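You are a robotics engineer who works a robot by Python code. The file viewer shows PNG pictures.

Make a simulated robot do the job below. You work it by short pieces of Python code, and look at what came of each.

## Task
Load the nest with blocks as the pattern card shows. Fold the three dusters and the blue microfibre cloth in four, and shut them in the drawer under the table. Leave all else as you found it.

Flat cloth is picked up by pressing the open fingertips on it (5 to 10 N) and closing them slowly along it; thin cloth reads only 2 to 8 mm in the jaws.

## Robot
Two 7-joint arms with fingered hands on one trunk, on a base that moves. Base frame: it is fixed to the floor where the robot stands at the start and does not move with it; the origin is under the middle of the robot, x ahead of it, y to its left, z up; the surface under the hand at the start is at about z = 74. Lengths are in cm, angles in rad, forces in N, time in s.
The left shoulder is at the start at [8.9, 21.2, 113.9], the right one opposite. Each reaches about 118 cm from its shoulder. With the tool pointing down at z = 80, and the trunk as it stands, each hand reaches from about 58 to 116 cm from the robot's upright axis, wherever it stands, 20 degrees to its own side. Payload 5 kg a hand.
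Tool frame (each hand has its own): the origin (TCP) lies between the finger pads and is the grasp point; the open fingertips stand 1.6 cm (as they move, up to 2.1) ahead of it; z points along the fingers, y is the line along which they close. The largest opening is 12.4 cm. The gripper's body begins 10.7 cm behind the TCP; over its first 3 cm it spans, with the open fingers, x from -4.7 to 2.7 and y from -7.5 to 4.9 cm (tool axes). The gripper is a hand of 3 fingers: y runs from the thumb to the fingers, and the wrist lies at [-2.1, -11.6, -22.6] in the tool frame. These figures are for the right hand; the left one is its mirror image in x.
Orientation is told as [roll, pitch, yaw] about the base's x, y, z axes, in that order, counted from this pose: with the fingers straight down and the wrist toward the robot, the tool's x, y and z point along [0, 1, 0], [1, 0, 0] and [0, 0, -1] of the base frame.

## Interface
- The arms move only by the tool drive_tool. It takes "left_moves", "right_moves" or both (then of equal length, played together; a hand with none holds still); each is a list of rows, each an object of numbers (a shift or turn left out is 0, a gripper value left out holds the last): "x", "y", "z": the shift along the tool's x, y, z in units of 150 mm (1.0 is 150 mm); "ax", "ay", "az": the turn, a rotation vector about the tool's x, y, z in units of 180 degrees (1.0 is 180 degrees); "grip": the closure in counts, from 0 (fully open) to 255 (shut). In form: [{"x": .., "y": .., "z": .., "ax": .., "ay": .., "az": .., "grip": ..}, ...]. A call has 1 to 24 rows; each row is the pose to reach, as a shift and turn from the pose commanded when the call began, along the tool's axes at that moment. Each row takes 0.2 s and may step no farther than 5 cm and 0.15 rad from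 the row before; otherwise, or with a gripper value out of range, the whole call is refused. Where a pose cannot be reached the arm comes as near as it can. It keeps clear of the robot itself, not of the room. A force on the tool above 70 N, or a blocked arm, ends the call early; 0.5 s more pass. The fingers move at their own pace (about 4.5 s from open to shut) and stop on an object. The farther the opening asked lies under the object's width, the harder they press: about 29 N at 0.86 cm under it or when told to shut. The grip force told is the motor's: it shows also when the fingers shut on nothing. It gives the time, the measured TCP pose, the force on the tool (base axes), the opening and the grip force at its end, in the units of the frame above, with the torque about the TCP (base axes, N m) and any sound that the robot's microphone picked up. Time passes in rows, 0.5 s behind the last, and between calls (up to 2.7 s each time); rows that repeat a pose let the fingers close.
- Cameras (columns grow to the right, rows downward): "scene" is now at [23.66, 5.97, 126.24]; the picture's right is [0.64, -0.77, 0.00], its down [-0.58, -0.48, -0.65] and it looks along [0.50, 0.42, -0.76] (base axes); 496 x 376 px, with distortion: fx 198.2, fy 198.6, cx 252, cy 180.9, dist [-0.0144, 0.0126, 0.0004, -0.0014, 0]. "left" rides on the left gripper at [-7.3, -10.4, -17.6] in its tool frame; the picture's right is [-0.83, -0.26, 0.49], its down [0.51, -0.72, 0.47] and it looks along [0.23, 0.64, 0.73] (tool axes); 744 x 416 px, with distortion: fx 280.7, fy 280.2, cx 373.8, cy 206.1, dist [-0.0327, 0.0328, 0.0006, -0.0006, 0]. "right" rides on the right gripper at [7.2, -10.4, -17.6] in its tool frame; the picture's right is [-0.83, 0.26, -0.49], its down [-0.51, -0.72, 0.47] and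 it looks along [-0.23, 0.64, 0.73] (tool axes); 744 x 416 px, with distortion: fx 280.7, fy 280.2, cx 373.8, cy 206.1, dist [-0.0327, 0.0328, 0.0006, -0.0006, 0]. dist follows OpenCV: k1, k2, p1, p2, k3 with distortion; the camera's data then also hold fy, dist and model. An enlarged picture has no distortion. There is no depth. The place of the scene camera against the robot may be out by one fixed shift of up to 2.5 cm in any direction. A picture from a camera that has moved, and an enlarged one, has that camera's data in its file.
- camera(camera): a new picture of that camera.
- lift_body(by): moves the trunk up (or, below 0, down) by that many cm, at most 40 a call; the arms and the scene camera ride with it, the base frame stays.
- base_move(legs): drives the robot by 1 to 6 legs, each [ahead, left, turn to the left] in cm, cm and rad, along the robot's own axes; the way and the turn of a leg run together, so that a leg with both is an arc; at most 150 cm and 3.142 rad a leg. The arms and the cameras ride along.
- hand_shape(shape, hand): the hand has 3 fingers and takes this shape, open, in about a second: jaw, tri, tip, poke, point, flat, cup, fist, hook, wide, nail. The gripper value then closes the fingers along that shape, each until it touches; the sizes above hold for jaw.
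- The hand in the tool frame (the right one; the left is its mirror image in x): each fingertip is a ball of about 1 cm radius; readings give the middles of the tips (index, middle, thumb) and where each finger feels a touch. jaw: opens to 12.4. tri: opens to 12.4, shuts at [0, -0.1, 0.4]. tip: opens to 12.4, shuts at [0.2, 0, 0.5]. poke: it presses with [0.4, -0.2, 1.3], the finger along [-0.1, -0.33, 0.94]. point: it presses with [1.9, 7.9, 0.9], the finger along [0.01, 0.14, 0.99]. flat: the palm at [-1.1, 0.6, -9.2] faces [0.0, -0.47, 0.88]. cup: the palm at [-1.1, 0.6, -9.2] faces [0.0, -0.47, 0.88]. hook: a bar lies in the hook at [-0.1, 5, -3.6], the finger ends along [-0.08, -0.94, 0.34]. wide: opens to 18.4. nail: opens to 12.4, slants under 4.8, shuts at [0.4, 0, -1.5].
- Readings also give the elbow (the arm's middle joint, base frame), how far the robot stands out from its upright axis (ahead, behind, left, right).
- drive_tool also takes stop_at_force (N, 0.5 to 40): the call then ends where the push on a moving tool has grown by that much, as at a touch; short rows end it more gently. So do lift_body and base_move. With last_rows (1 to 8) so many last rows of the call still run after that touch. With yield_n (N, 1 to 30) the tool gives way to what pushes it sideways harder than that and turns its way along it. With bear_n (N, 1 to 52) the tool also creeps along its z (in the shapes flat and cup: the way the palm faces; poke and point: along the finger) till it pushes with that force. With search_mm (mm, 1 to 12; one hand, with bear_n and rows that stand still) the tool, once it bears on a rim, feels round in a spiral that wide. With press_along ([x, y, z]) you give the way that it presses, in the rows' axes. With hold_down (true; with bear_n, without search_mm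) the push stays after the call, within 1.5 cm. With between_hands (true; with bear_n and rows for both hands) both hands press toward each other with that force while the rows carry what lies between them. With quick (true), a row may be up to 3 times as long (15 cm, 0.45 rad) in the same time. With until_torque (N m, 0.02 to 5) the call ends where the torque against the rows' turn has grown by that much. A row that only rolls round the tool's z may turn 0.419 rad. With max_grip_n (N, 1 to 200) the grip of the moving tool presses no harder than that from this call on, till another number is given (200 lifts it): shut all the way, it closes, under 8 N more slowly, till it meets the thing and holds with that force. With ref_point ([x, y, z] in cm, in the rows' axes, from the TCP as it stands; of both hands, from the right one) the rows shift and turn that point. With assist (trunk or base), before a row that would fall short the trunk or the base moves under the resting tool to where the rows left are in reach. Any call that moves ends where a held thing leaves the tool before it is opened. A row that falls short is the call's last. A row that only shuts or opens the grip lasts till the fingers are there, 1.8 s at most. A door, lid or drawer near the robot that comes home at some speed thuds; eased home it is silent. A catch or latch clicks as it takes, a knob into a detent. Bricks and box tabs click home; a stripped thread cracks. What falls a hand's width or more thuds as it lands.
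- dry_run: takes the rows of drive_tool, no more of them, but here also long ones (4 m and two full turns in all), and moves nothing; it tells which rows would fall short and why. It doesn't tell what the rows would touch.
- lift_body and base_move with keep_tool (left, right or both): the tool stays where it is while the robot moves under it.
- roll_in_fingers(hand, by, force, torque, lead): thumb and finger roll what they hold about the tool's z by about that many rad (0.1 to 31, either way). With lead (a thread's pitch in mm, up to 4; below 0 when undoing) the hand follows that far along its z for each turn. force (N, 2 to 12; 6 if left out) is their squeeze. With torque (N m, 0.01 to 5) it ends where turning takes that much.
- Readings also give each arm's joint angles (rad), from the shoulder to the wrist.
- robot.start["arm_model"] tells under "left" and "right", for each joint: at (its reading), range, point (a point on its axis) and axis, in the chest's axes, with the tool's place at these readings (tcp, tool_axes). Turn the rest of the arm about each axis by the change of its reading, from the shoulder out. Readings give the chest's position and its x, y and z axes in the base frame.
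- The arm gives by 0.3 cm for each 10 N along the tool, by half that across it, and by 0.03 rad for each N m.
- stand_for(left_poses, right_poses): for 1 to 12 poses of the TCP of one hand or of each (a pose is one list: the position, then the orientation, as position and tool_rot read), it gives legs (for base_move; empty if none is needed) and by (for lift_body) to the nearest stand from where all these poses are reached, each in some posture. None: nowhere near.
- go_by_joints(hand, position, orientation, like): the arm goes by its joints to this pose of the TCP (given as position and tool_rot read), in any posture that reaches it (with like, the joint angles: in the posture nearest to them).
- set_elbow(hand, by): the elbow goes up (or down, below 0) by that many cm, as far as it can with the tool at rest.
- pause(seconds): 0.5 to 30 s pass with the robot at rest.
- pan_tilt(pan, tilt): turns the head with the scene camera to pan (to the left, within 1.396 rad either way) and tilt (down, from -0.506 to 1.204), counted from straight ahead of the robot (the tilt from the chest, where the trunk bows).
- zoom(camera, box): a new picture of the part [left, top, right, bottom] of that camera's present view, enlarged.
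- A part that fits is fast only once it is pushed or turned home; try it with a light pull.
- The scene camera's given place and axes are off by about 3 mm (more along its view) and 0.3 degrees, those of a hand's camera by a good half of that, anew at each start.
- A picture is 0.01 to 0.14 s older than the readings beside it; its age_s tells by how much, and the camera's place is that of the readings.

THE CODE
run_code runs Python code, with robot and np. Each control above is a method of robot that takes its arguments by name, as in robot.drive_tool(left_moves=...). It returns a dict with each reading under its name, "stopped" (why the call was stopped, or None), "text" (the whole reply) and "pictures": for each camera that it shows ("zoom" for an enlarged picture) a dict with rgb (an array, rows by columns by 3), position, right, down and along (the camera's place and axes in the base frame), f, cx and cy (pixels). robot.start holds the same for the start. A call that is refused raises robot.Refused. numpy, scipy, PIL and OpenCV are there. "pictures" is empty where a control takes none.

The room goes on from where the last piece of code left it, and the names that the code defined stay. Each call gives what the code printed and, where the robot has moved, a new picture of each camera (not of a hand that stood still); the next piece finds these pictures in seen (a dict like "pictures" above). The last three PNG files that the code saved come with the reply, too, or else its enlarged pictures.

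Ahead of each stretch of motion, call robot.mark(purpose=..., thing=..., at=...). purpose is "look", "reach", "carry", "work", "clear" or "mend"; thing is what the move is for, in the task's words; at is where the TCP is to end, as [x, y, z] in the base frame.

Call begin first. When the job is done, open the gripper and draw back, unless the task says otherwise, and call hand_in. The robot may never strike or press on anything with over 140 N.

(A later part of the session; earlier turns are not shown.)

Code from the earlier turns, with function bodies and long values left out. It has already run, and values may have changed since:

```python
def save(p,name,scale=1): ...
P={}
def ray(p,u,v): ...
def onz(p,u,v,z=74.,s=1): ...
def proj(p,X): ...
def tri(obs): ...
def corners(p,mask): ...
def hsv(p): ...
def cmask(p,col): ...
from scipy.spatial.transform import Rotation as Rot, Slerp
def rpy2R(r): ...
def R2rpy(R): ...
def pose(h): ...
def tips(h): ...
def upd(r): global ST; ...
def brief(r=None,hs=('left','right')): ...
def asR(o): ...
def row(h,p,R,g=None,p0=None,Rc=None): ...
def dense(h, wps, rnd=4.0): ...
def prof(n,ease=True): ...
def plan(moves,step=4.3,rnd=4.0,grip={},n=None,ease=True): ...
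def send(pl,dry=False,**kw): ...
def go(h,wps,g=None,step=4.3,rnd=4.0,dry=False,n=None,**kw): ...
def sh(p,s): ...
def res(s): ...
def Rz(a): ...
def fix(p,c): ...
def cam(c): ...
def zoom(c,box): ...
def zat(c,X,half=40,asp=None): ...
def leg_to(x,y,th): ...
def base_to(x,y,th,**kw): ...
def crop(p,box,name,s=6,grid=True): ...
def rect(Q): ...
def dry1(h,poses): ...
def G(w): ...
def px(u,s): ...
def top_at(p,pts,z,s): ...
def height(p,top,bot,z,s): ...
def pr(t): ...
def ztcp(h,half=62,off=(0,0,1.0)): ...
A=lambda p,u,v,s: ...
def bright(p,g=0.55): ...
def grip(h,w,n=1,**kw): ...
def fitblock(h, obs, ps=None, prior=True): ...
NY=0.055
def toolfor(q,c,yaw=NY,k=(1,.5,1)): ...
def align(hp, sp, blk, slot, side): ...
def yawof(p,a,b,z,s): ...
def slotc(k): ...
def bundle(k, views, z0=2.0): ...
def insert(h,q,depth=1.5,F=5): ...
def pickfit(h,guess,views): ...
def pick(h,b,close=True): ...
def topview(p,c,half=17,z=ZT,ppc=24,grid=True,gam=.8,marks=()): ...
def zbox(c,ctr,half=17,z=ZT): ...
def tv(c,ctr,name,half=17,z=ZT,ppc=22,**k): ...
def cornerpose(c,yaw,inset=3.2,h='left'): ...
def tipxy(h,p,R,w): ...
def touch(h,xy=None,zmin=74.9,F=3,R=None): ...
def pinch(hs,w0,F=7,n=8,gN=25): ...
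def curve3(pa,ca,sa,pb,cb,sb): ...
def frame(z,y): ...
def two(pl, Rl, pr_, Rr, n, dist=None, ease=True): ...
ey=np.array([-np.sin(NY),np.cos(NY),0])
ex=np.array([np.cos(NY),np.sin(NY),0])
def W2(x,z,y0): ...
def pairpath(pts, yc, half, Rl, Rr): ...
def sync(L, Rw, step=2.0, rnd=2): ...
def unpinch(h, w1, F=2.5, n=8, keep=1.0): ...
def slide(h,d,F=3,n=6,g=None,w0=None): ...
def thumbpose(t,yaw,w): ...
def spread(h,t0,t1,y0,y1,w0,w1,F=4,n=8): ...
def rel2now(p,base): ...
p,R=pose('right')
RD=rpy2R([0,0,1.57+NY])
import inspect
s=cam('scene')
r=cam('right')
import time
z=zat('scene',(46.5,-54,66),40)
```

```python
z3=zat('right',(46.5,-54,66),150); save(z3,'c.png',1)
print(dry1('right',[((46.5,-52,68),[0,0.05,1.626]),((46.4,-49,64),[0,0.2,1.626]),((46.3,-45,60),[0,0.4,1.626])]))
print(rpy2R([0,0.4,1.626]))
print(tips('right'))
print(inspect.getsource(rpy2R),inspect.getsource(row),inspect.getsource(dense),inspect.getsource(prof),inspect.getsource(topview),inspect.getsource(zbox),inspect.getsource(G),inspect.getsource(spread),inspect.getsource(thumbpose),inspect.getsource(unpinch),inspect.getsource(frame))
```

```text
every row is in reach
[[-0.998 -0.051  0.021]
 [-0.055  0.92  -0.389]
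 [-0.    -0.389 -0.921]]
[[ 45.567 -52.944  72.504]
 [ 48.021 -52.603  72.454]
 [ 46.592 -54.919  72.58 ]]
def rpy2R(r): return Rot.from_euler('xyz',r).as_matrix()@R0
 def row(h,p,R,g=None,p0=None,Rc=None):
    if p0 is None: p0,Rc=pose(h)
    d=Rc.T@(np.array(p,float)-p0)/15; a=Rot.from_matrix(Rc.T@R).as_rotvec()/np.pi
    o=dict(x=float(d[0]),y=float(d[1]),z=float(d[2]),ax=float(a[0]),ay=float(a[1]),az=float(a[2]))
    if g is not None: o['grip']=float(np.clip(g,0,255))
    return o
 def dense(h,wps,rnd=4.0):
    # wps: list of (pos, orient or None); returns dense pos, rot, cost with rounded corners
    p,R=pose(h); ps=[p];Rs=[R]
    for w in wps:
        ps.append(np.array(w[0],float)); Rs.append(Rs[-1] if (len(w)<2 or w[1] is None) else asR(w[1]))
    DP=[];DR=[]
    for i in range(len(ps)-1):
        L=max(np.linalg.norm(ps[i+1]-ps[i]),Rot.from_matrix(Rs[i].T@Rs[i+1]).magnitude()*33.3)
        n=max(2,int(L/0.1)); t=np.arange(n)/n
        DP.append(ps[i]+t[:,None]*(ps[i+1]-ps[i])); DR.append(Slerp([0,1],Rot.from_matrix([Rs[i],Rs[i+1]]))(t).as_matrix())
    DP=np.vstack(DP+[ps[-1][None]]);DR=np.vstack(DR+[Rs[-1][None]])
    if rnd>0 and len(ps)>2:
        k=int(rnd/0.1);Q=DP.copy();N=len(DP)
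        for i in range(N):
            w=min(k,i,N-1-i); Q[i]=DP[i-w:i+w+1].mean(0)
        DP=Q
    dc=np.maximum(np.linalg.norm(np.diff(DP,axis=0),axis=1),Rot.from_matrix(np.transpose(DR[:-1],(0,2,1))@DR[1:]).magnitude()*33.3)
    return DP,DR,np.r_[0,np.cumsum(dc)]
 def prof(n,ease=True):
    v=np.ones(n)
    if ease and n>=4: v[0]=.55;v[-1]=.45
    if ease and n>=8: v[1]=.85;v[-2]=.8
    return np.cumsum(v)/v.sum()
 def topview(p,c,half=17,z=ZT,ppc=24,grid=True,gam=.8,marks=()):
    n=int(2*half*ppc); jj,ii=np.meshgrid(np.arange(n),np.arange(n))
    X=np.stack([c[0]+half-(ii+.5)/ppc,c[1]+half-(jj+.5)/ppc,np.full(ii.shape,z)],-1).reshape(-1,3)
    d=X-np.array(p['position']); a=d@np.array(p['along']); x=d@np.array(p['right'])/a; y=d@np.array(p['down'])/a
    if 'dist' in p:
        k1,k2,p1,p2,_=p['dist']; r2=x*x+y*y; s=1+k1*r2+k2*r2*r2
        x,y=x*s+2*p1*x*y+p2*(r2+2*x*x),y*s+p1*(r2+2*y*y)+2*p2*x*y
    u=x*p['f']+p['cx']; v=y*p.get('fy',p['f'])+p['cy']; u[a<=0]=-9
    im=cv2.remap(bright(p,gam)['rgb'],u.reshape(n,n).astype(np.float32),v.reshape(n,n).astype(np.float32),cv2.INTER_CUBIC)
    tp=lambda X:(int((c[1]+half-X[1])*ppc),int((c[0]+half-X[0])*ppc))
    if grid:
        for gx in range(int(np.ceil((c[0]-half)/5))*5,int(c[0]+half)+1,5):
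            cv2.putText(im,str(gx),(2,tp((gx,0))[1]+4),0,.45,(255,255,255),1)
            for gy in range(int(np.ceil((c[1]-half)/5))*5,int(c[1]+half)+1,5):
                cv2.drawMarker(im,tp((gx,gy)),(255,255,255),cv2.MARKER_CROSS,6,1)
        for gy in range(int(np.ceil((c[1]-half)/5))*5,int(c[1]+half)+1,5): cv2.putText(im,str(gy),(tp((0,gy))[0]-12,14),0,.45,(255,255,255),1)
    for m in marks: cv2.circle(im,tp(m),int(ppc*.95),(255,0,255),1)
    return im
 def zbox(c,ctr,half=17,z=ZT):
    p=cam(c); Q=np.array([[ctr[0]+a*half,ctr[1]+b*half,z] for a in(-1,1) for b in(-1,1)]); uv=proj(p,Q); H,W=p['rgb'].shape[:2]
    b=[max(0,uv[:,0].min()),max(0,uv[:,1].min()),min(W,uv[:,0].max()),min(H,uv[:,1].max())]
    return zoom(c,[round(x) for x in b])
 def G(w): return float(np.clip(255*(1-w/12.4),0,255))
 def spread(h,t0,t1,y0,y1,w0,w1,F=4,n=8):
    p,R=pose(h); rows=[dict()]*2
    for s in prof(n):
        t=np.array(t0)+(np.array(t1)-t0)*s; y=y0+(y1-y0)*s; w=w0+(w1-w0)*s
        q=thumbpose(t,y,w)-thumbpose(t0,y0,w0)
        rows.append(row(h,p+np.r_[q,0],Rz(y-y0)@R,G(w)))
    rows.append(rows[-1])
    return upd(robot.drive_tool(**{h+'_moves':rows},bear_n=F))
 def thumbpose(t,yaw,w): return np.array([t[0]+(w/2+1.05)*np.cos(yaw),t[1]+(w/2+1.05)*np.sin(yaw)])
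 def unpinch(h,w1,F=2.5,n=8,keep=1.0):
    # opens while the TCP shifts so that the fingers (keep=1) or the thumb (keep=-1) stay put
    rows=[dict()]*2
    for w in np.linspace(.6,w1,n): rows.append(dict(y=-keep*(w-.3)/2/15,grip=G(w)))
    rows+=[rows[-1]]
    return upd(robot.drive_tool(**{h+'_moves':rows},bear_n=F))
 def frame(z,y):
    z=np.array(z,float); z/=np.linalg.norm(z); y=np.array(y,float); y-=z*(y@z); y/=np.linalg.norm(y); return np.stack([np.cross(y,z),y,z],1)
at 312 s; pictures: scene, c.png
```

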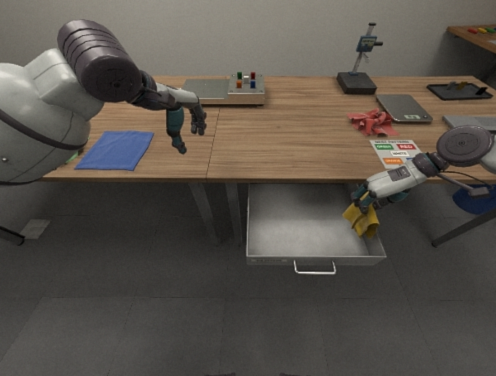

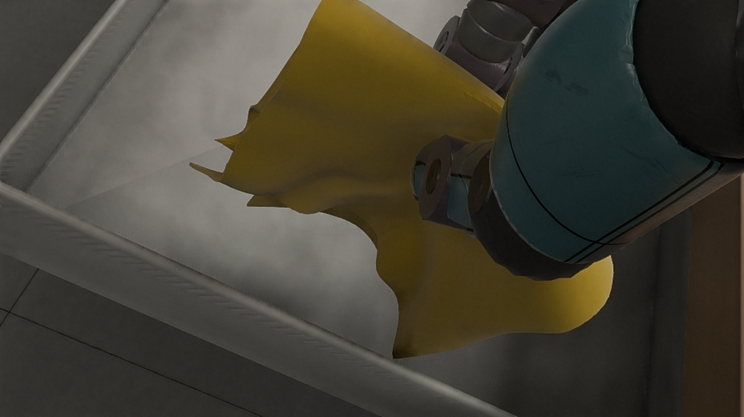

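```python
def lean(R,ang,ax=None): return Rot.from_rotvec(np.array(ey if ax is None else ax,float)*ang).as_matrix()@R
print(ex,ey)
Ra=lean(rpy2R([0,0.05,1.626]),-0.04,[-0.055,1,0]); Rb=lean(rpy2R([0,0.2,1.626]),-0.08,[-0.055,1,0]); Rc=lean(rpy2R([0,0.35,1.626]),-0.08,[-0.055,1,0])
print(Rc.round(2))
wps=[((49.5,-53,68),Ra),((50,-49.8,65.3),Rb),((50,-46.3,62.4),Rc),((49.9,-44,60.3),Rc)]
print(dry1('right',wps))
robot.mark(purpose='carry',thing='yellow duster',at=[49.9,-44,60.3])
r=go('right',wps,step=1.5,rnd=2,stop_at_force=5); brief(hs=['right'])
save(zat('scene',(50,-49,59),45),'a.png',1.6)
save(zat('right',(50,-49,59),170),'b.png',1.3)
```

```text
[0.998 0.055 0.   ] [-0.055  0.998  0.   ]
[[-1.   -0.02  0.09]
 [-0.05  0.94 -0.34]
 [-0.08 -0.34 -0.94]]
every row is in reach
right p [49.91, -43.89, 60.27] rot [-0.087, 0.346, 1.597] F [0.9, -0.5, 0.1] w 1.21 gf 9.9 elb [27.21, -81.01, 102.51]
  > right joints allow a turn about the tool's z of: [2.269, -2.967]
t 318.9 base [-12.33, -23.78, 0.06] chest [-4.94, -23.49, 114.62]
at 319 s; pictures: scene, right, a.png, b.png
```

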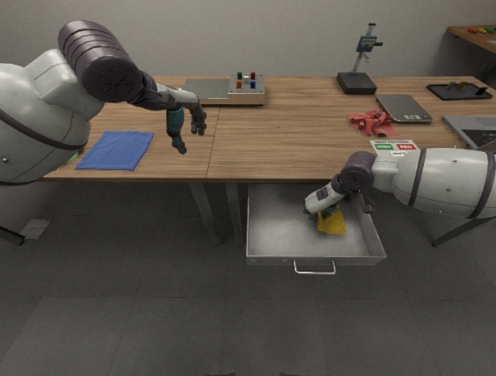

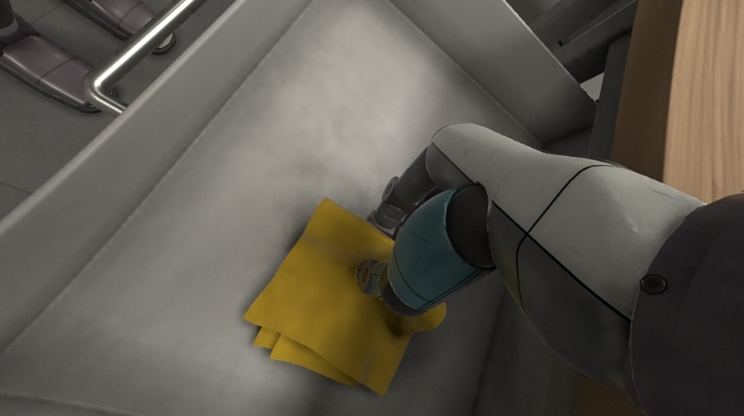

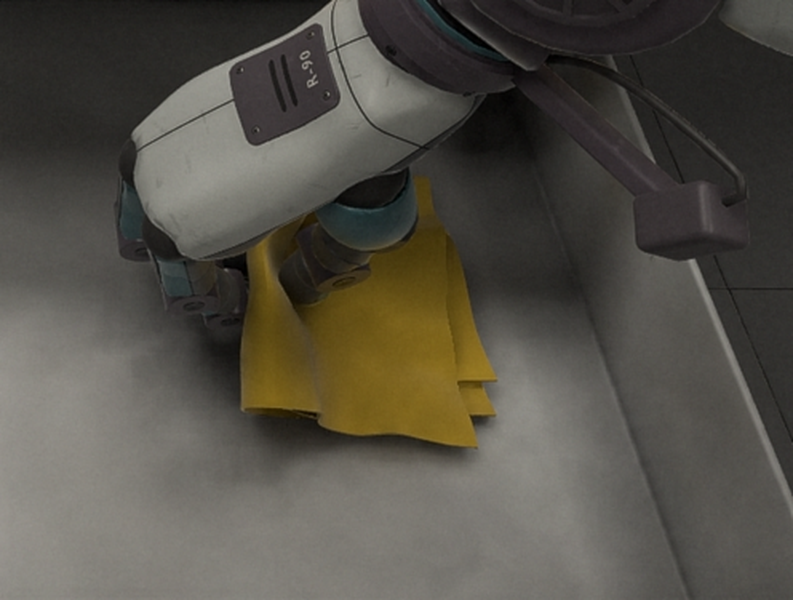

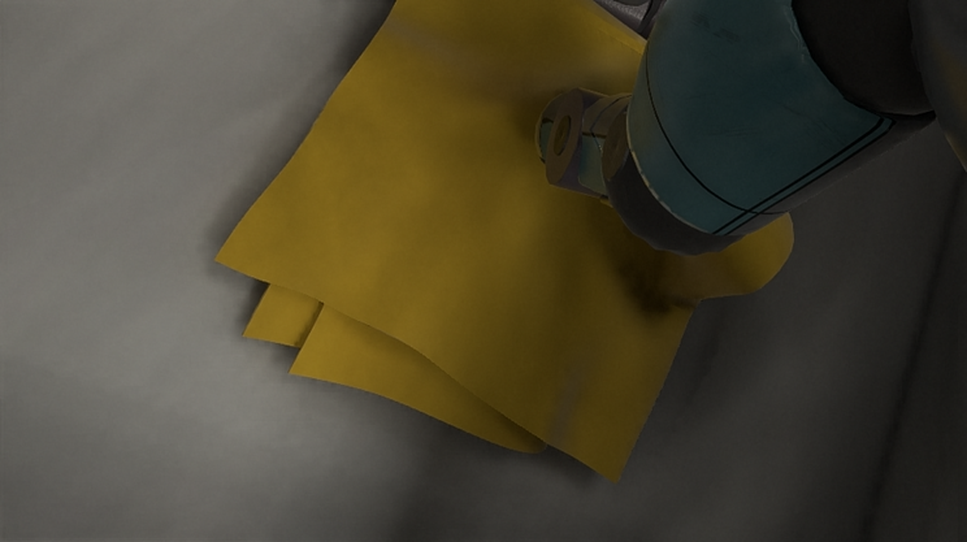

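```python
print(tips('right'))
robot.mark(purpose='clear',thing='yellow duster',at=[49.7,-39,59.6])
p,R=pose('right'); R1=lean(rpy2R([0,0.0,1.626]),-0.05,[-0.055,1,0])
S=Slerp([0,1],Rot.from_matrix([R,R1])); rows=[]
n=9
for i,s in enumerate(np.linspace(0,1,n+1)[1:]):
    w=1.2+(5.5-1.2)*s
    rows.append((p+np.array([-0.2,(w-1.2)/2+1.0*s,-0.5*s]),S(s).as_matrix(),G(w)))
r=send({'right':rows},stop_at_force=5); brief(hs=['right']); print(tips('right'))
save(zat('scene',(50,-47,59),45),'a.png',1.6)
save(zat('right',(50,-47,59),170),'b.png',1.3)
```

```text
[[ 48.999 -42.974  59.604]
 [ 51.456 -42.662  59.7  ]
 [ 49.947 -44.806  60.441]]
right p [49.68, -40.78, 59.7] rot [-0.052, 0.004, 1.618] F [0.7, -0.4, -0.1] w 5.19 gf 0.1 elb [24.3, -82.49, 100.5]
  > right joints allow a turn about the tool's z of: [3.316, -2.793]
t 321.9 base [-12.33, -23.78, 0.06] chest [-4.95, -23.49, 114.61]
[[ 48.622 -37.058  59.108]
 [ 51.076 -37.002  59.296]
 [ 49.86  -44.557  59.305]]
at 322 s; pictures: scene, right, a.png, b.png
```

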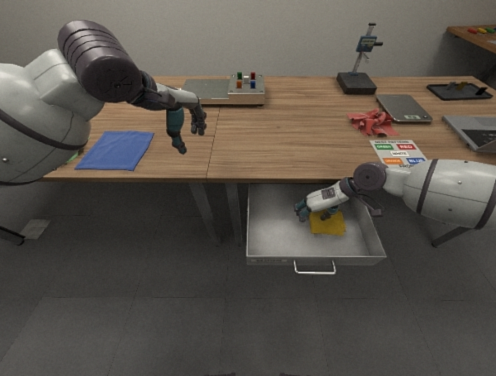

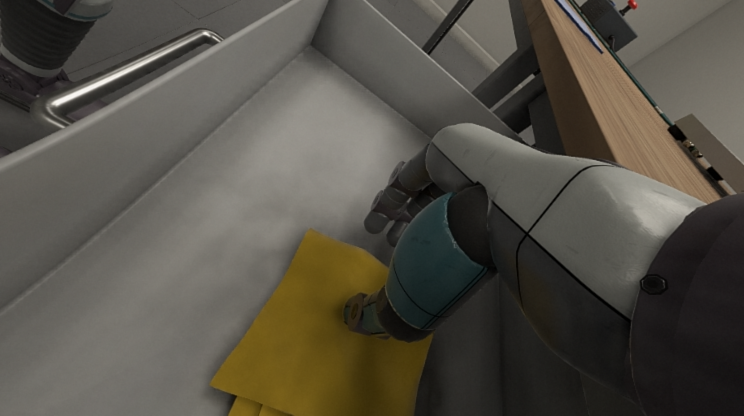

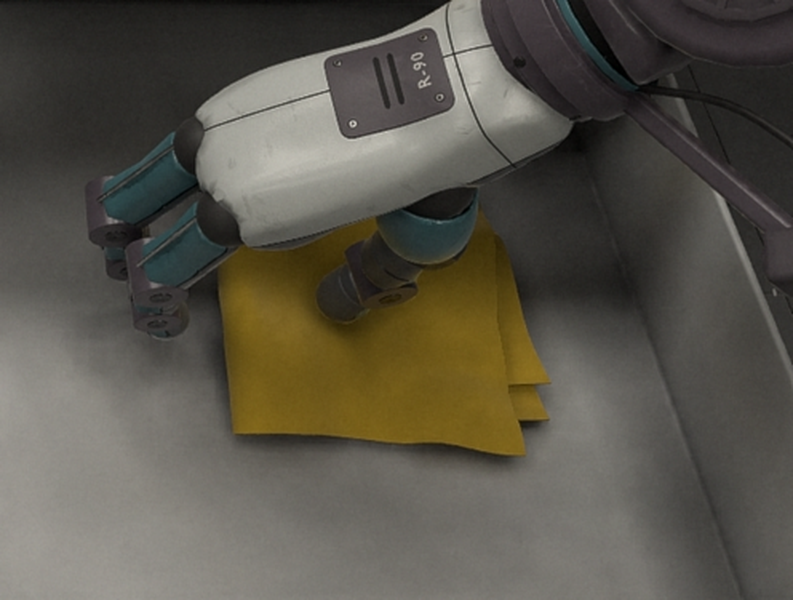

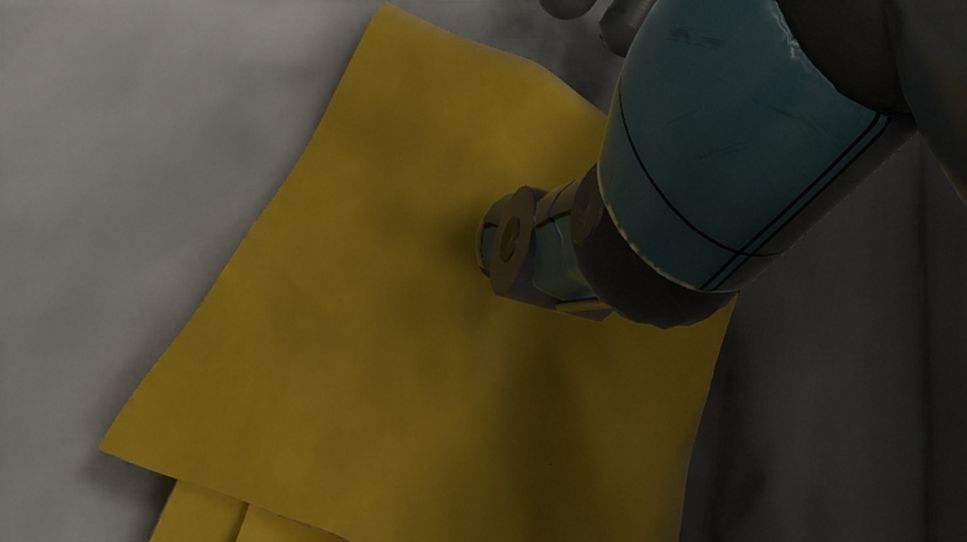

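```python
p=tv('scene',(88,-68),'a.png',half=17,ppc=26)
save(zat('scene',(88,-68,75),36),'b.png',2)
tv('scene',(48,-46),'c.png',half=15,z=57.5,ppc=24)
```

```text
at 322 s; pictures: a.png, b.png, c.png
```

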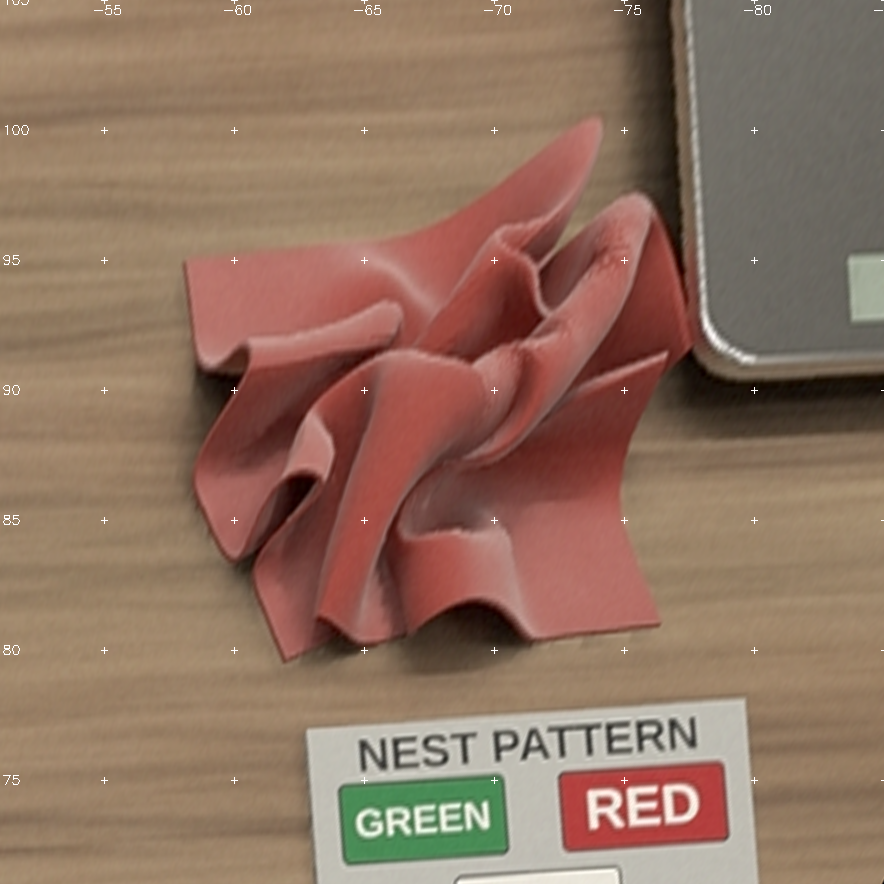

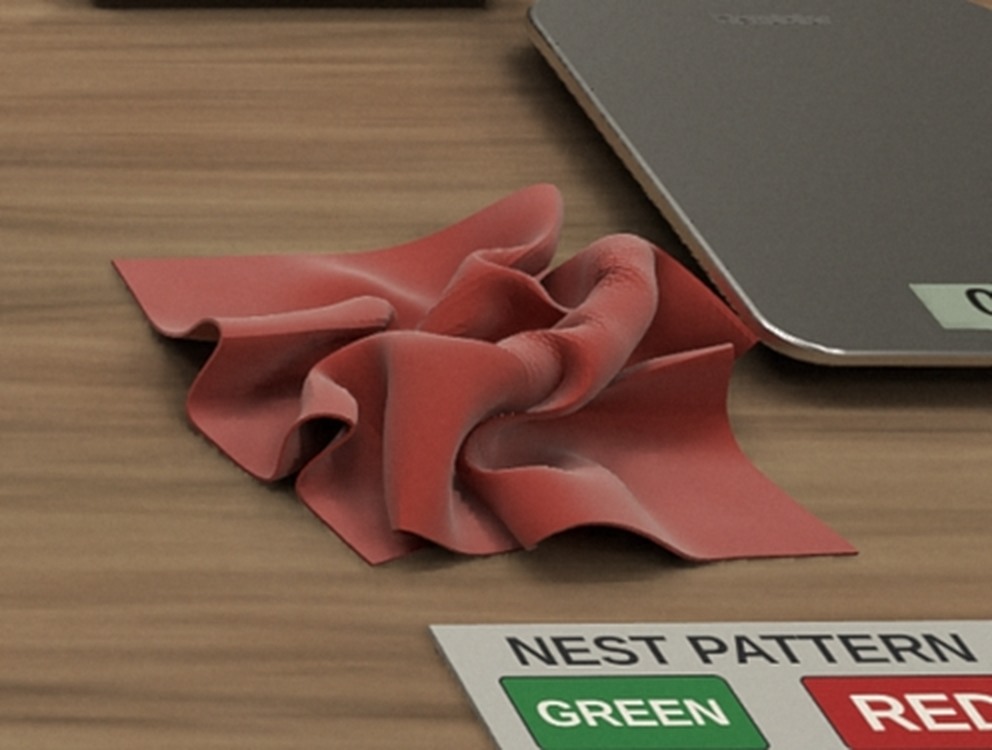

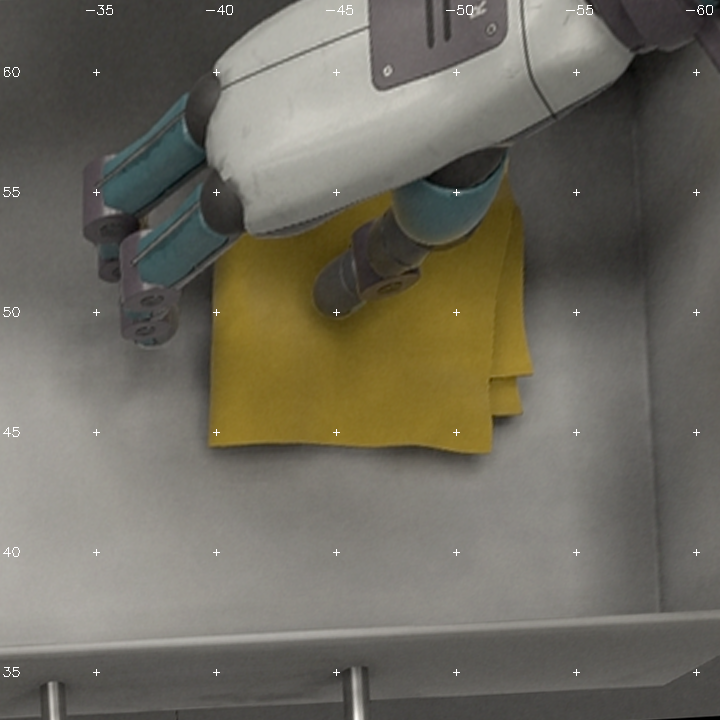

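```python
wps=[((48.5,-41,70),rpy2R([0,0,1.55])),((52,-44,83),[0,0,1.15]),((72,-55,86),[0,0,0.5]),((86,-60.7,84),[0,0,0.22])]
print(dry1('right',wps+[((87.4,-60.7,75.8),[0,0,0.22]),((85,-35,75.8),[0,0,0.15]),((80,-12,75.8),[0,0,0.15])]))
robot.mark(purpose='reach',thing='red duster',at=[86,-60.7,84])
pl=plan({'right':wps},4.3,4.0)
n=len(pl['right'])
pl['right']=[(a,b,(None if a[2]<70 else G(11.4))) for a,b,c in pl['right']]
r=send(pl); brief(hs=['right']); print(tips('right'))
tv('right',(87,-64),'a.png',half=14,ppc=30)
save(zat('right',(84,-62,75),130),'b.png',1.4)
tv('scene',(48,-44),'c.png',half=17,z=57.5,ppc=22)
```

```text
every row is in reach
right p [86.1, -60.55, 84.01] rot [0.004, 0.002, 0.223] F [0.8, 0.1, 0.0] w 11.58 gf 0.0 elb [32.8, -77.19, 109.7]
  > right joints allow a turn about the tool's z of: [2.269, -1.047]
t 325.7 base [-12.33, -23.78, 0.06] chest [-4.97, -23.5, 114.6]
[[ 92.477 -58.199  83.47 ]
 [ 92.935 -60.67   83.54 ]
 [ 79.518 -62.093  83.743]]
at 326 s; pictures: scene, right, a.png, b.png, c.png
```

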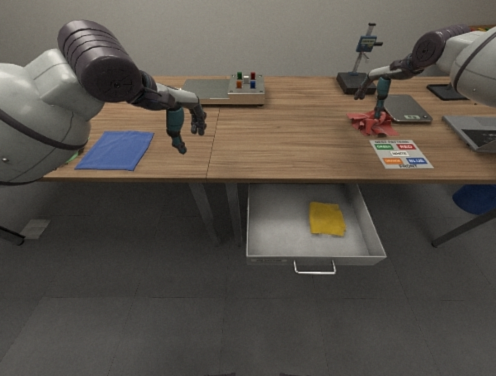

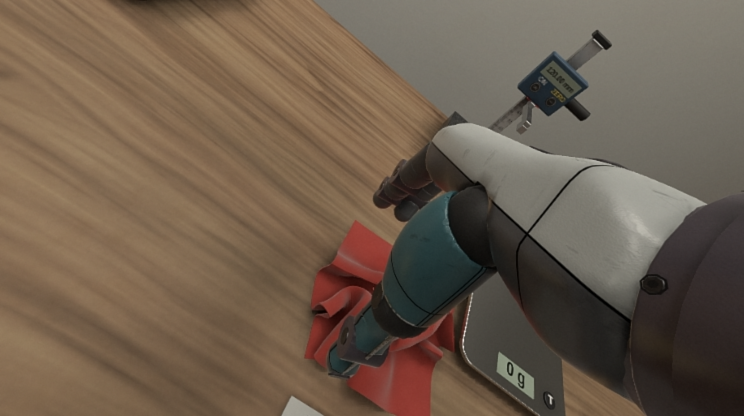

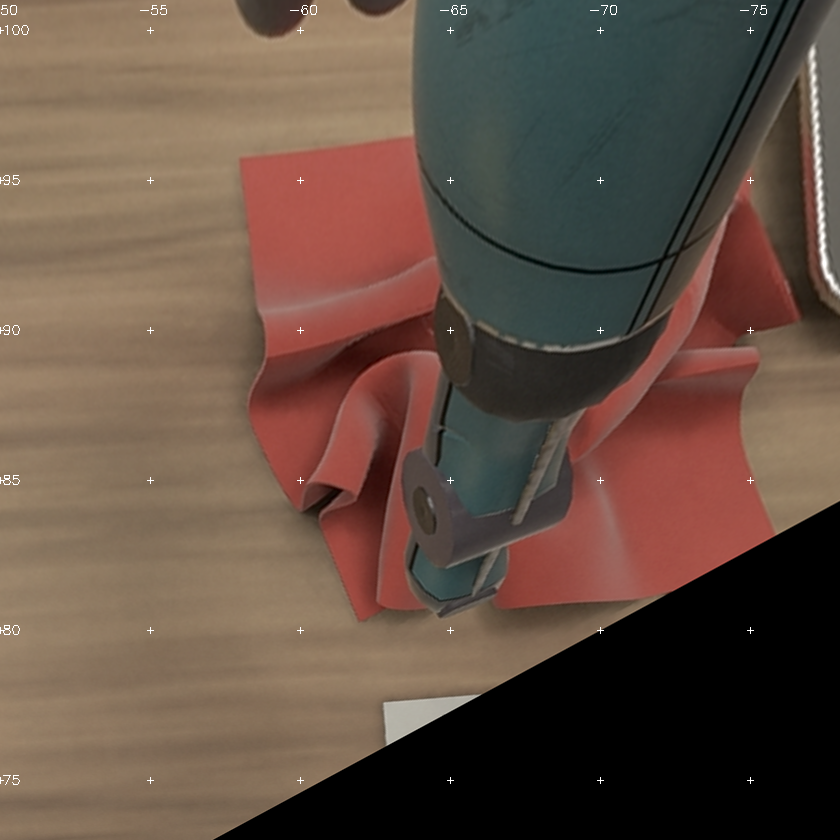

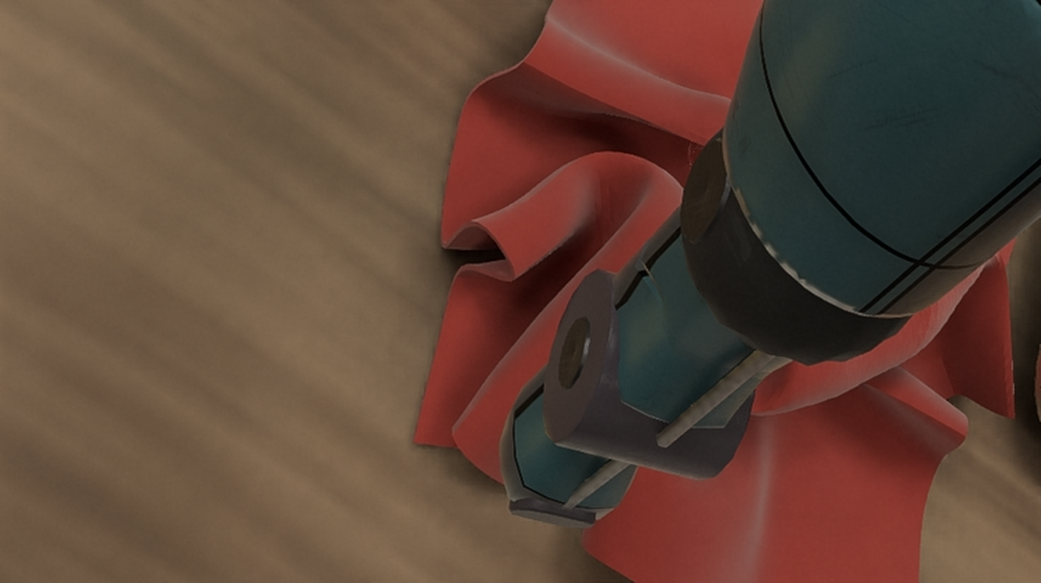

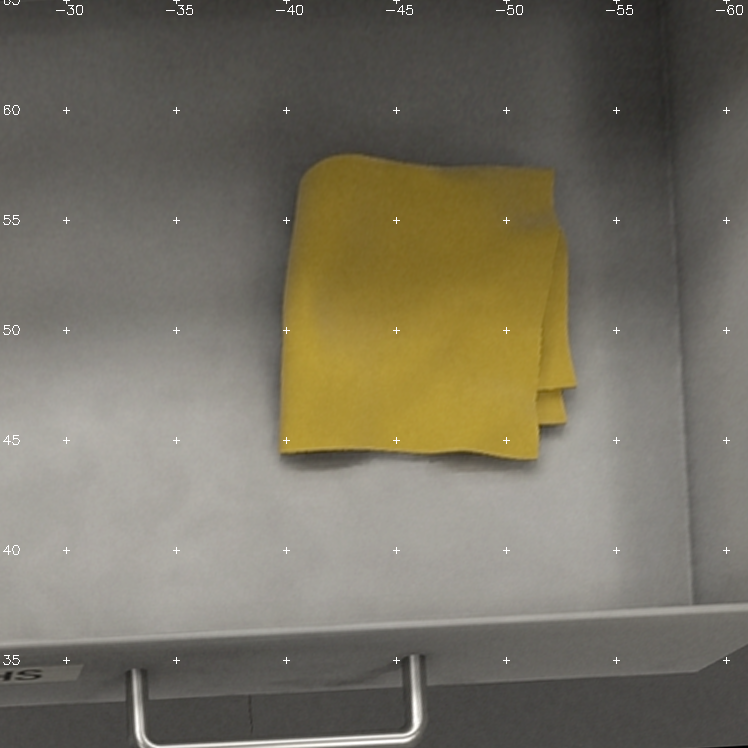

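```python
robot.mark(purpose='reach',thing='red duster',at=[90.3,-59.9,75.8])
R=rpy2R([0,0,0.03])
p,R0_=pose('right'); rows=[]
# close to 5.3 on the way down
S=Slerp([0,1],Rot.from_matrix([R0_,R])); n=11
for i,s in enumerate(prof(n)):
    q=p+(np.array([90.3,-59.9,78.6])-p)*np.array([min(1,s*1.2),min(1,s*1.2),s**1.5]); rows.append((q,S(min(1,s)).as_matrix(),G(5.3)))
r=send({'right':rows}); brief(hs=['right'])
r=touch('right',F=3); brief(hs=['right']); print(tips('right'))
save(zat('right',(89,-60,75),110),'b.png',1.4)
```

```text
right p [90.38, -59.9, 78.54] rot [0.0, 0.0, 0.035] F [0.4, -0.1, 0.1] w 5.26 gf 0.1 elb [36.32, -72.71, 107.7]
  > right joints allow a turn about the tool's z of: [1.571, -0.873]
t 328.4 base [-12.32, -23.78, 0.06] chest [-4.92, -23.5, 114.71]
STOPPED: stopped in row 6 (right hand): the force on the tool changed by as much as was asked; the commanded pose now lies on the row's line, as far along as the tool got
right p [90.35, -59.88, 75.82] rot [0.0, 0.0, 0.035] F [0.5, 0.0, 0.0] w 5.3 gf 0.1 elb [36.5, -72.3, 106.71]
  > right joints allow a turn about the tool's z of: [1.571, -0.873]
  > stopped in row 6 (right hand): the force on the tool changed by as much as was asked; the commanded pose now lies on the row's line, as far along as the tool got
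t 330.6 base [-12.32, -23.78, 0.06] chest [-4.93, -23.51, 114.63]
[[ 93.917 -58.885  75.39 ]
 [ 94.039 -61.222  75.3  ]
 [ 86.643 -60.04   75.43 ]]
at 331 s; pictures: scene, right, b.png
```

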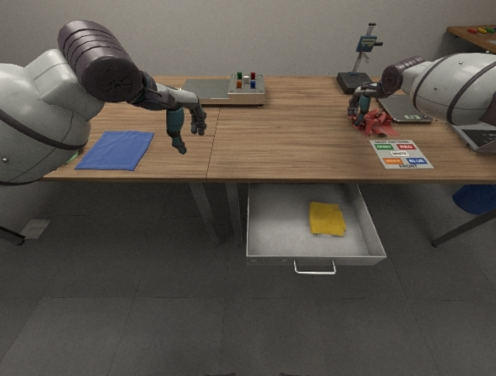

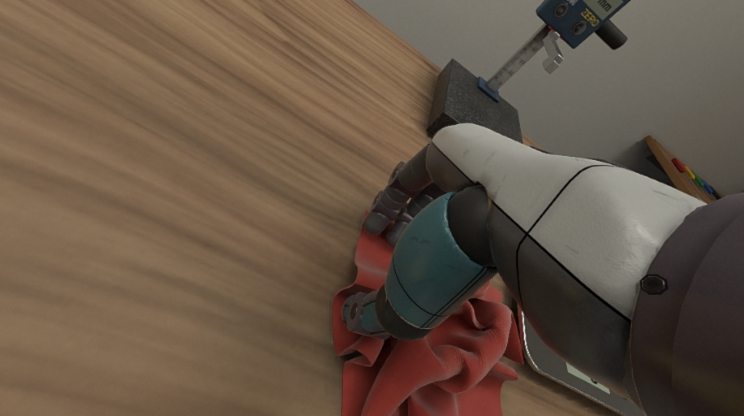

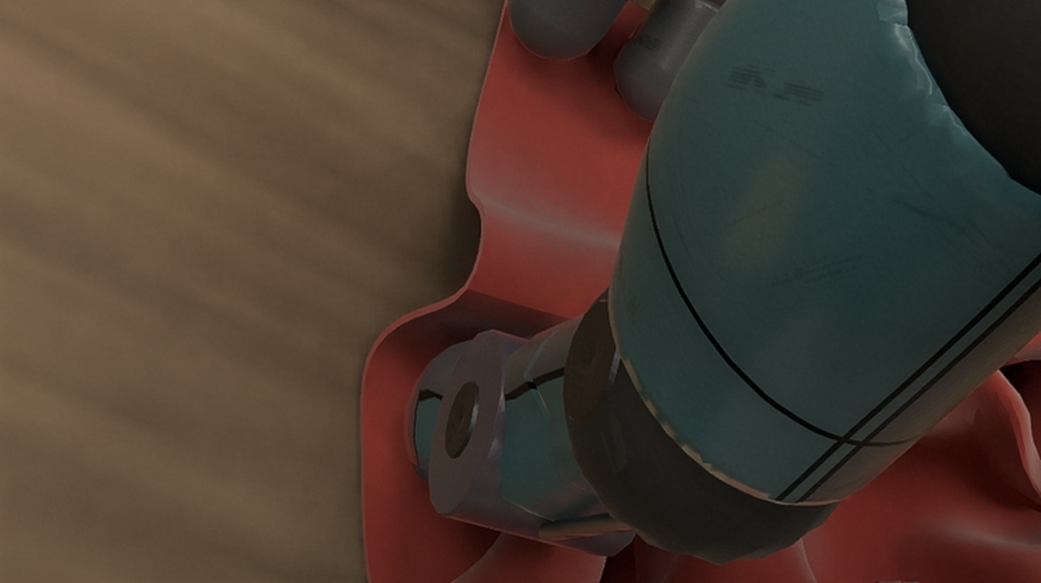

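```python
def drag(moves,F=5,step=2.6,w=None,rnd=5,n=None,pre=2,**kw):
    # moves: {hand:[(xy,yaw|None),...]} at the present height, pressing with F; w: {hand:(w0,w1)}
    wp={}
    for h,L in moves.items():
        p,R=pose(h); y0=R2rpy(R)[2]
        wp[h]=[(np.r_[q[0][:2],p[2]],R if q[1] is None else Rz(q[1]-y0)@R) for q in L]
    pl=plan(wp,step,rnd,n=n)
    out={}
    for h,v in pl.items():
        m=len(v); rows=[dict()]*pre
        for i,(a,b,c) in enumerate(v):
            g=None if (w is None or h not in w) else G(w[h][0]+(w[h][1]-w[h][0])*(i+1)/m)
            rows.append(row(h,a,b,g))
        out[h+'_moves']=rows
    return upd(robot.drive_tool(**out,bear_n=F,**kw))
print(dry1('right',[((89,-45,75.8),[0,0,0.03]),((82.5,-15,75.8),[0,0,0.1])]))
robot.mark(purpose='work',thing='red duster',at=[82.5,-15,75.8])
r=drag({'right':[((89.3,-45),0.03),((82.5,-15),0.08)]},F=5,w={'right':(5.3,8.0)}); brief(hs=['right']); print(tips('right'))
tv('scene',(80,-24),'a.png',half=19,ppc=22)
tv('right',(80,-24),'b.png',half=19,ppc=22)
```

```text
every row is in reach
right p [82.59, -15.02, 75.77] rot [-0.007, -0.004, 0.075] F [0.3, -0.5, 7.3] w 7.76 gf 8.4 elb [43.99, -52.51, 102.51]
  > right_touch: [[1.3, 4.99, 1.59], -, -]
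  > right joints allow a turn about the tool's z of: [1.396, -1.571]
t 335.3 base [-12.33, -23.78, 0.06] chest [-5.0, -23.51, 114.64]
[[ 87.155 -13.949  75.203]
 [ 87.463 -16.191  75.32 ]
 [ 77.81  -15.443  75.261]]
at 336 s; pictures: scene, right, a.png, b.png
```

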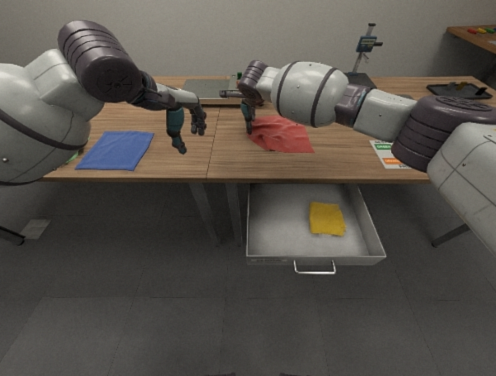

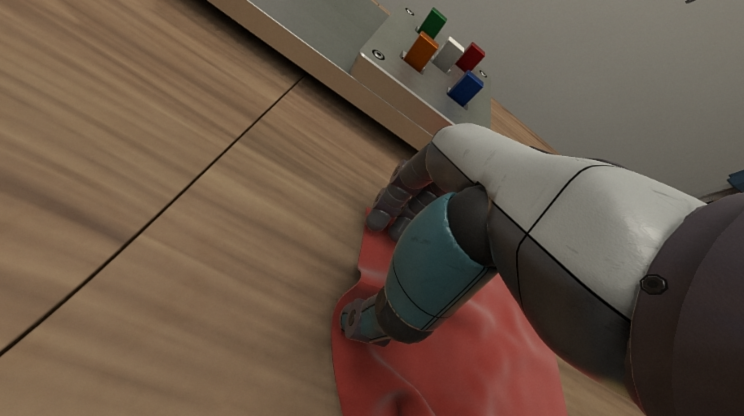

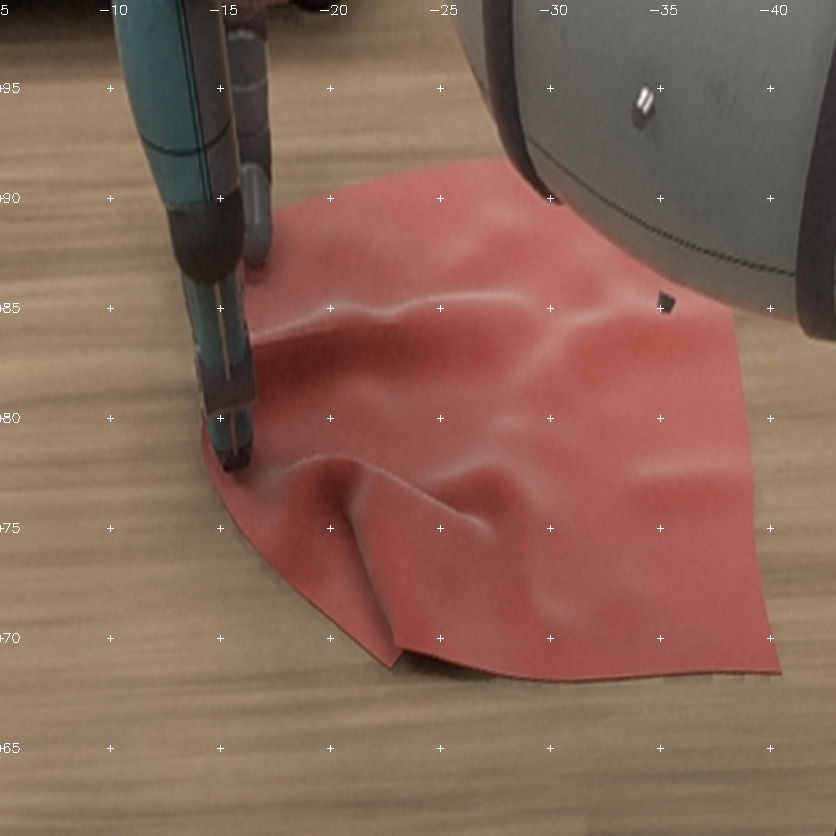

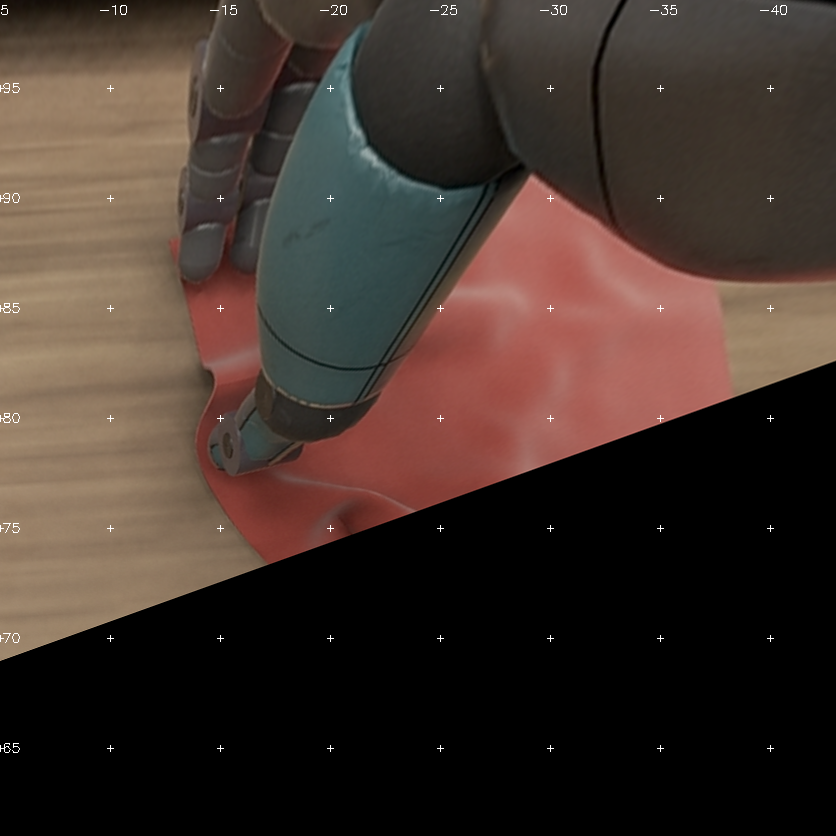

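```python
robot.mark(purpose='work',thing='red duster',at=[84,-15,75.8])
p,R=pose('right')
r=drag({'right':[((p[0]+1.45,p[1]+0.1),None)]},F=3.5,w={'right':(8.0,10.7)},n=6,pre=1); brief(hs=['right'])
robot.mark(purpose='reach',thing='red duster',at=[77.2,-18.7,78.5])
p,R=pose('right')
rows=plan({'right':[(p+[0,0,2.6],None),((77.2,-18.7,79.0),[0,0,0.24])]},2.2,1.5)
rows['right']=[(a,b,None if i<1 else G(7.9)) for i,(a,b,c) in enumerate(rows['right'])]
r=send(rows); brief(hs=['right']); print(tips('right'))
tv('scene',(80,-24),'a.png',half=19,ppc=22)
tv('right',(76,-20),'b.png',half=12,ppc=30,marks=[(72.3,-19.9)])
```

```text
right p [84.11, -14.94, 75.74] rot [-0.005, -0.004, 0.075] F [0.0, -0.1, 4.3] w 10.72 gf 9.3 elb [44.1, -51.49, 102.5]
  > right joints allow a turn about the tool's z of: [1.396, -1.396]
t 338.4 base [-12.32, -23.78, 0.06] chest [-4.97, -23.5, 114.64]
STOPPED: stopped in row 3 (right hand): the held thing left the tool; the commanded pose is now the measured one
right p [82.23, -16.06, 78.31] rot [-0.007, -0.005, 0.122] F [0.4, -0.2, 0.1] w 8.81 gf 0.1 elb [43.79, -54.3, 103.32]
  > right joints allow a turn about the tool's z of: [1.571, -1.745]
  > stopped in row 3 (right hand): the held thing left the tool; the commanded pose is now the measured one
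t 339.4 base [-12.33, -23.79, 0.06] chest [-4.97, -23.6, 114.64]
[[ 87.357 -14.549  77.78 ]
 [ 88.005 -16.957  77.849]
 [ 76.845 -16.734  77.783]]
at 340 s; pictures: scene, right, a.png, b.png
```

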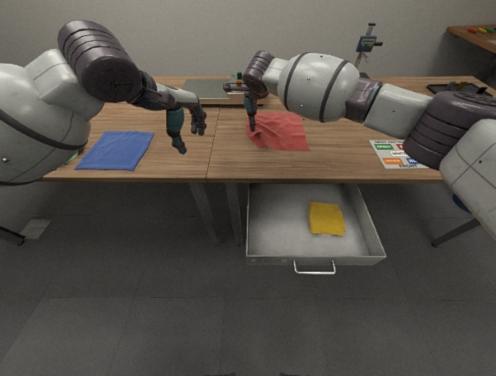

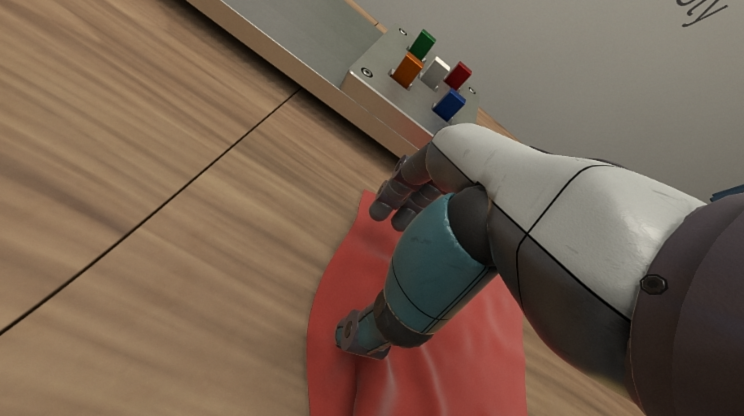

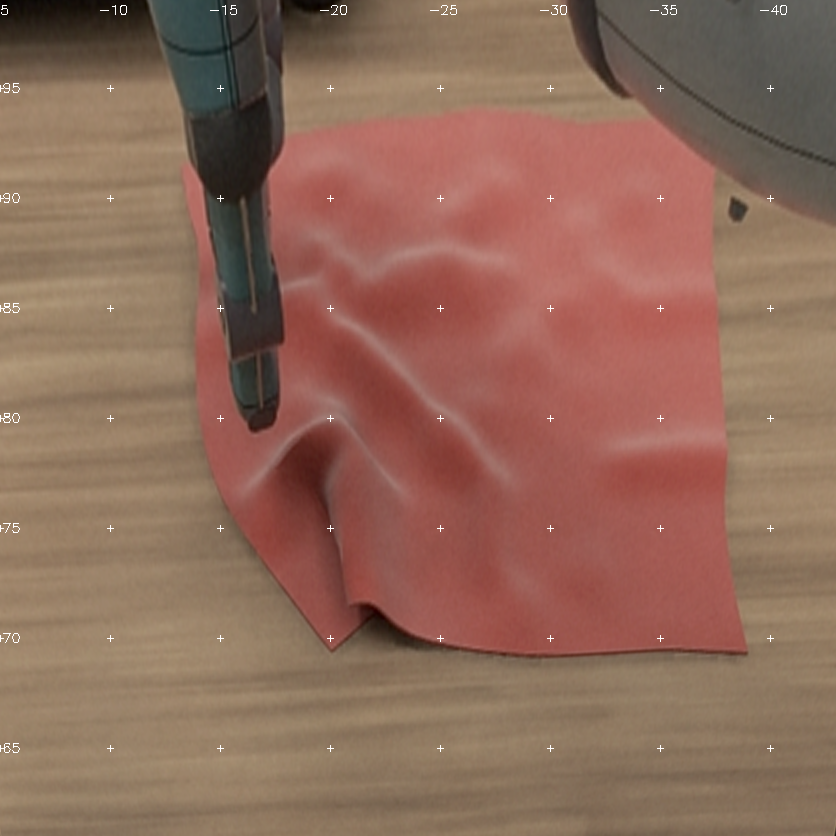

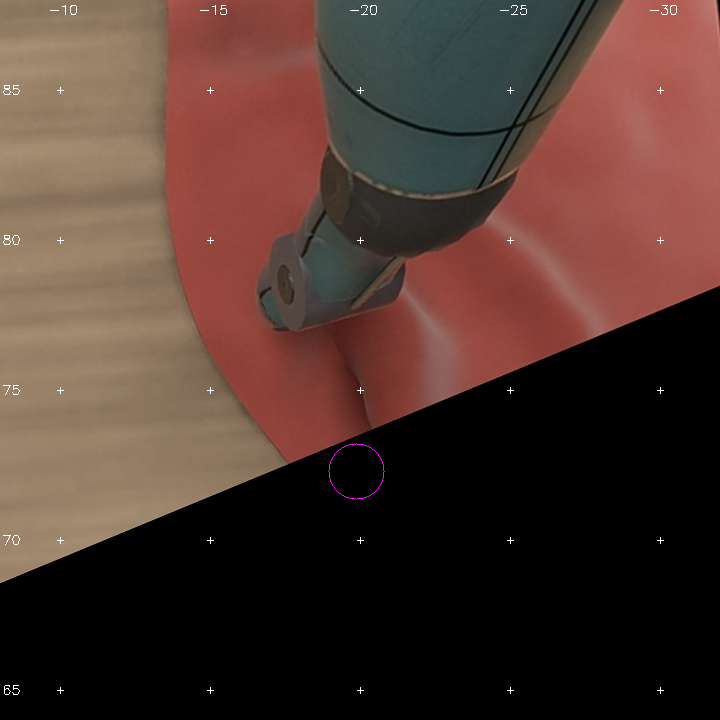

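```python
def tf2pose(t,f):
    t=np.array(t,float); f=np.array(f,float); d=f-t; return (t+f)/2,float(np.arctan2(d[1],d[0])),float(np.linalg.norm(d)-2.1)
def land(h,xy,yaw,w,z=78.0,F=3,via=(),step=3.0):
    r=go(h,list(via)+[(np.r_[xy,z],[0,0,yaw])],g=G(w),step=step,rnd=2)
    if r['stopped']: return r
    return touch(h,F=F)
def stroke(h,t0,f0,t1,f1,F=4,n=8):
    p,R=pose(h); c0,y0,w0=tf2pose(t0,f0); rows=[dict()]*2
    for s in prof(n):
        c,y,w=tf2pose(np.array(t0)+(np.array(t1)-t0)*s,np.array(f0)+(np.array(f1)-f0)*s)
        rows.append(row(h,p+np.r_[c-c0,0],Rz(y-y0)@R,G(w)))
    return upd(robot.drive_tool(**{h+'_moves':rows},bear_n=F))
t0,f0,t1,f1=(71.8,-19.4),(83,-17.3),(70.0,-14.9),(83,-17.3)
c,y,w=tf2pose(t0,f0); print(c,y,w,tf2pose(t1,f1))
robot.mark(purpose='reach',thing='red duster',at=[*c,75.8])
r=land('right',c,y,w); brief(hs=['right']); print(tips('right'))
robot.mark(purpose='work',thing='red duster',at=[*tf2pose(t1,f1)[0],75.8])
r=stroke('right',t0,f0,t1,f1); brief(hs=['right']); print(tips('right'))
tv('scene',(80,-24),'a.png',half=19,ppc=22)
```

```text
[ 77.4  -18.35] 0.18534794999569454 9.295174417269797 (array([ 76.5, -16.1]), -0.18255985313090684, 11.119682295728593)
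STOPPED: stopped in row 7 (right hand): the force on the tool changed by as much as was asked; the commanded pose now lies on the row's line, as far along as the tool got
right p [77.51, -18.31, 75.8] rot [0.002, -0.004, 0.183] F [0.2, -0.3, 1.1] w 9.24 gf 0.0 elb [42.0, -59.29, 101.49]
  > right joints allow a turn about the tool's z of: [2.094, -2.094]
  > stopped in row 7 (right hand): the force on the tool changed by as much as was asked; the commanded pose now lies on the row's line, as far along as the tool got
t 343.2 base [-12.33, -23.78, 0.06] chest [-4.99, -23.5, 114.62]
[[ 82.871 -16.442  75.354]
 [ 83.295 -18.896  75.389]
 [ 71.885 -19.34   75.477]]
right p [76.56, -16.1, 75.64] rot [0.002, -0.009, -0.176] F [1.3, 0.3, 3.1] w 11.0 gf 0.0 elb [42.9, -54.69, 100.2]
  > right joints allow a turn about the tool's z of: [1.745, -2.443]
t 345.7 base [-12.33, -23.78, 0.06] chest [-5.0, -23.51, 114.62]
[[ 83.146 -16.326  75.241]
 [ 82.962 -18.843  75.328]
 [ 69.932 -14.839  75.249]]
at 346 s; pictures: scene, right, a.png
```

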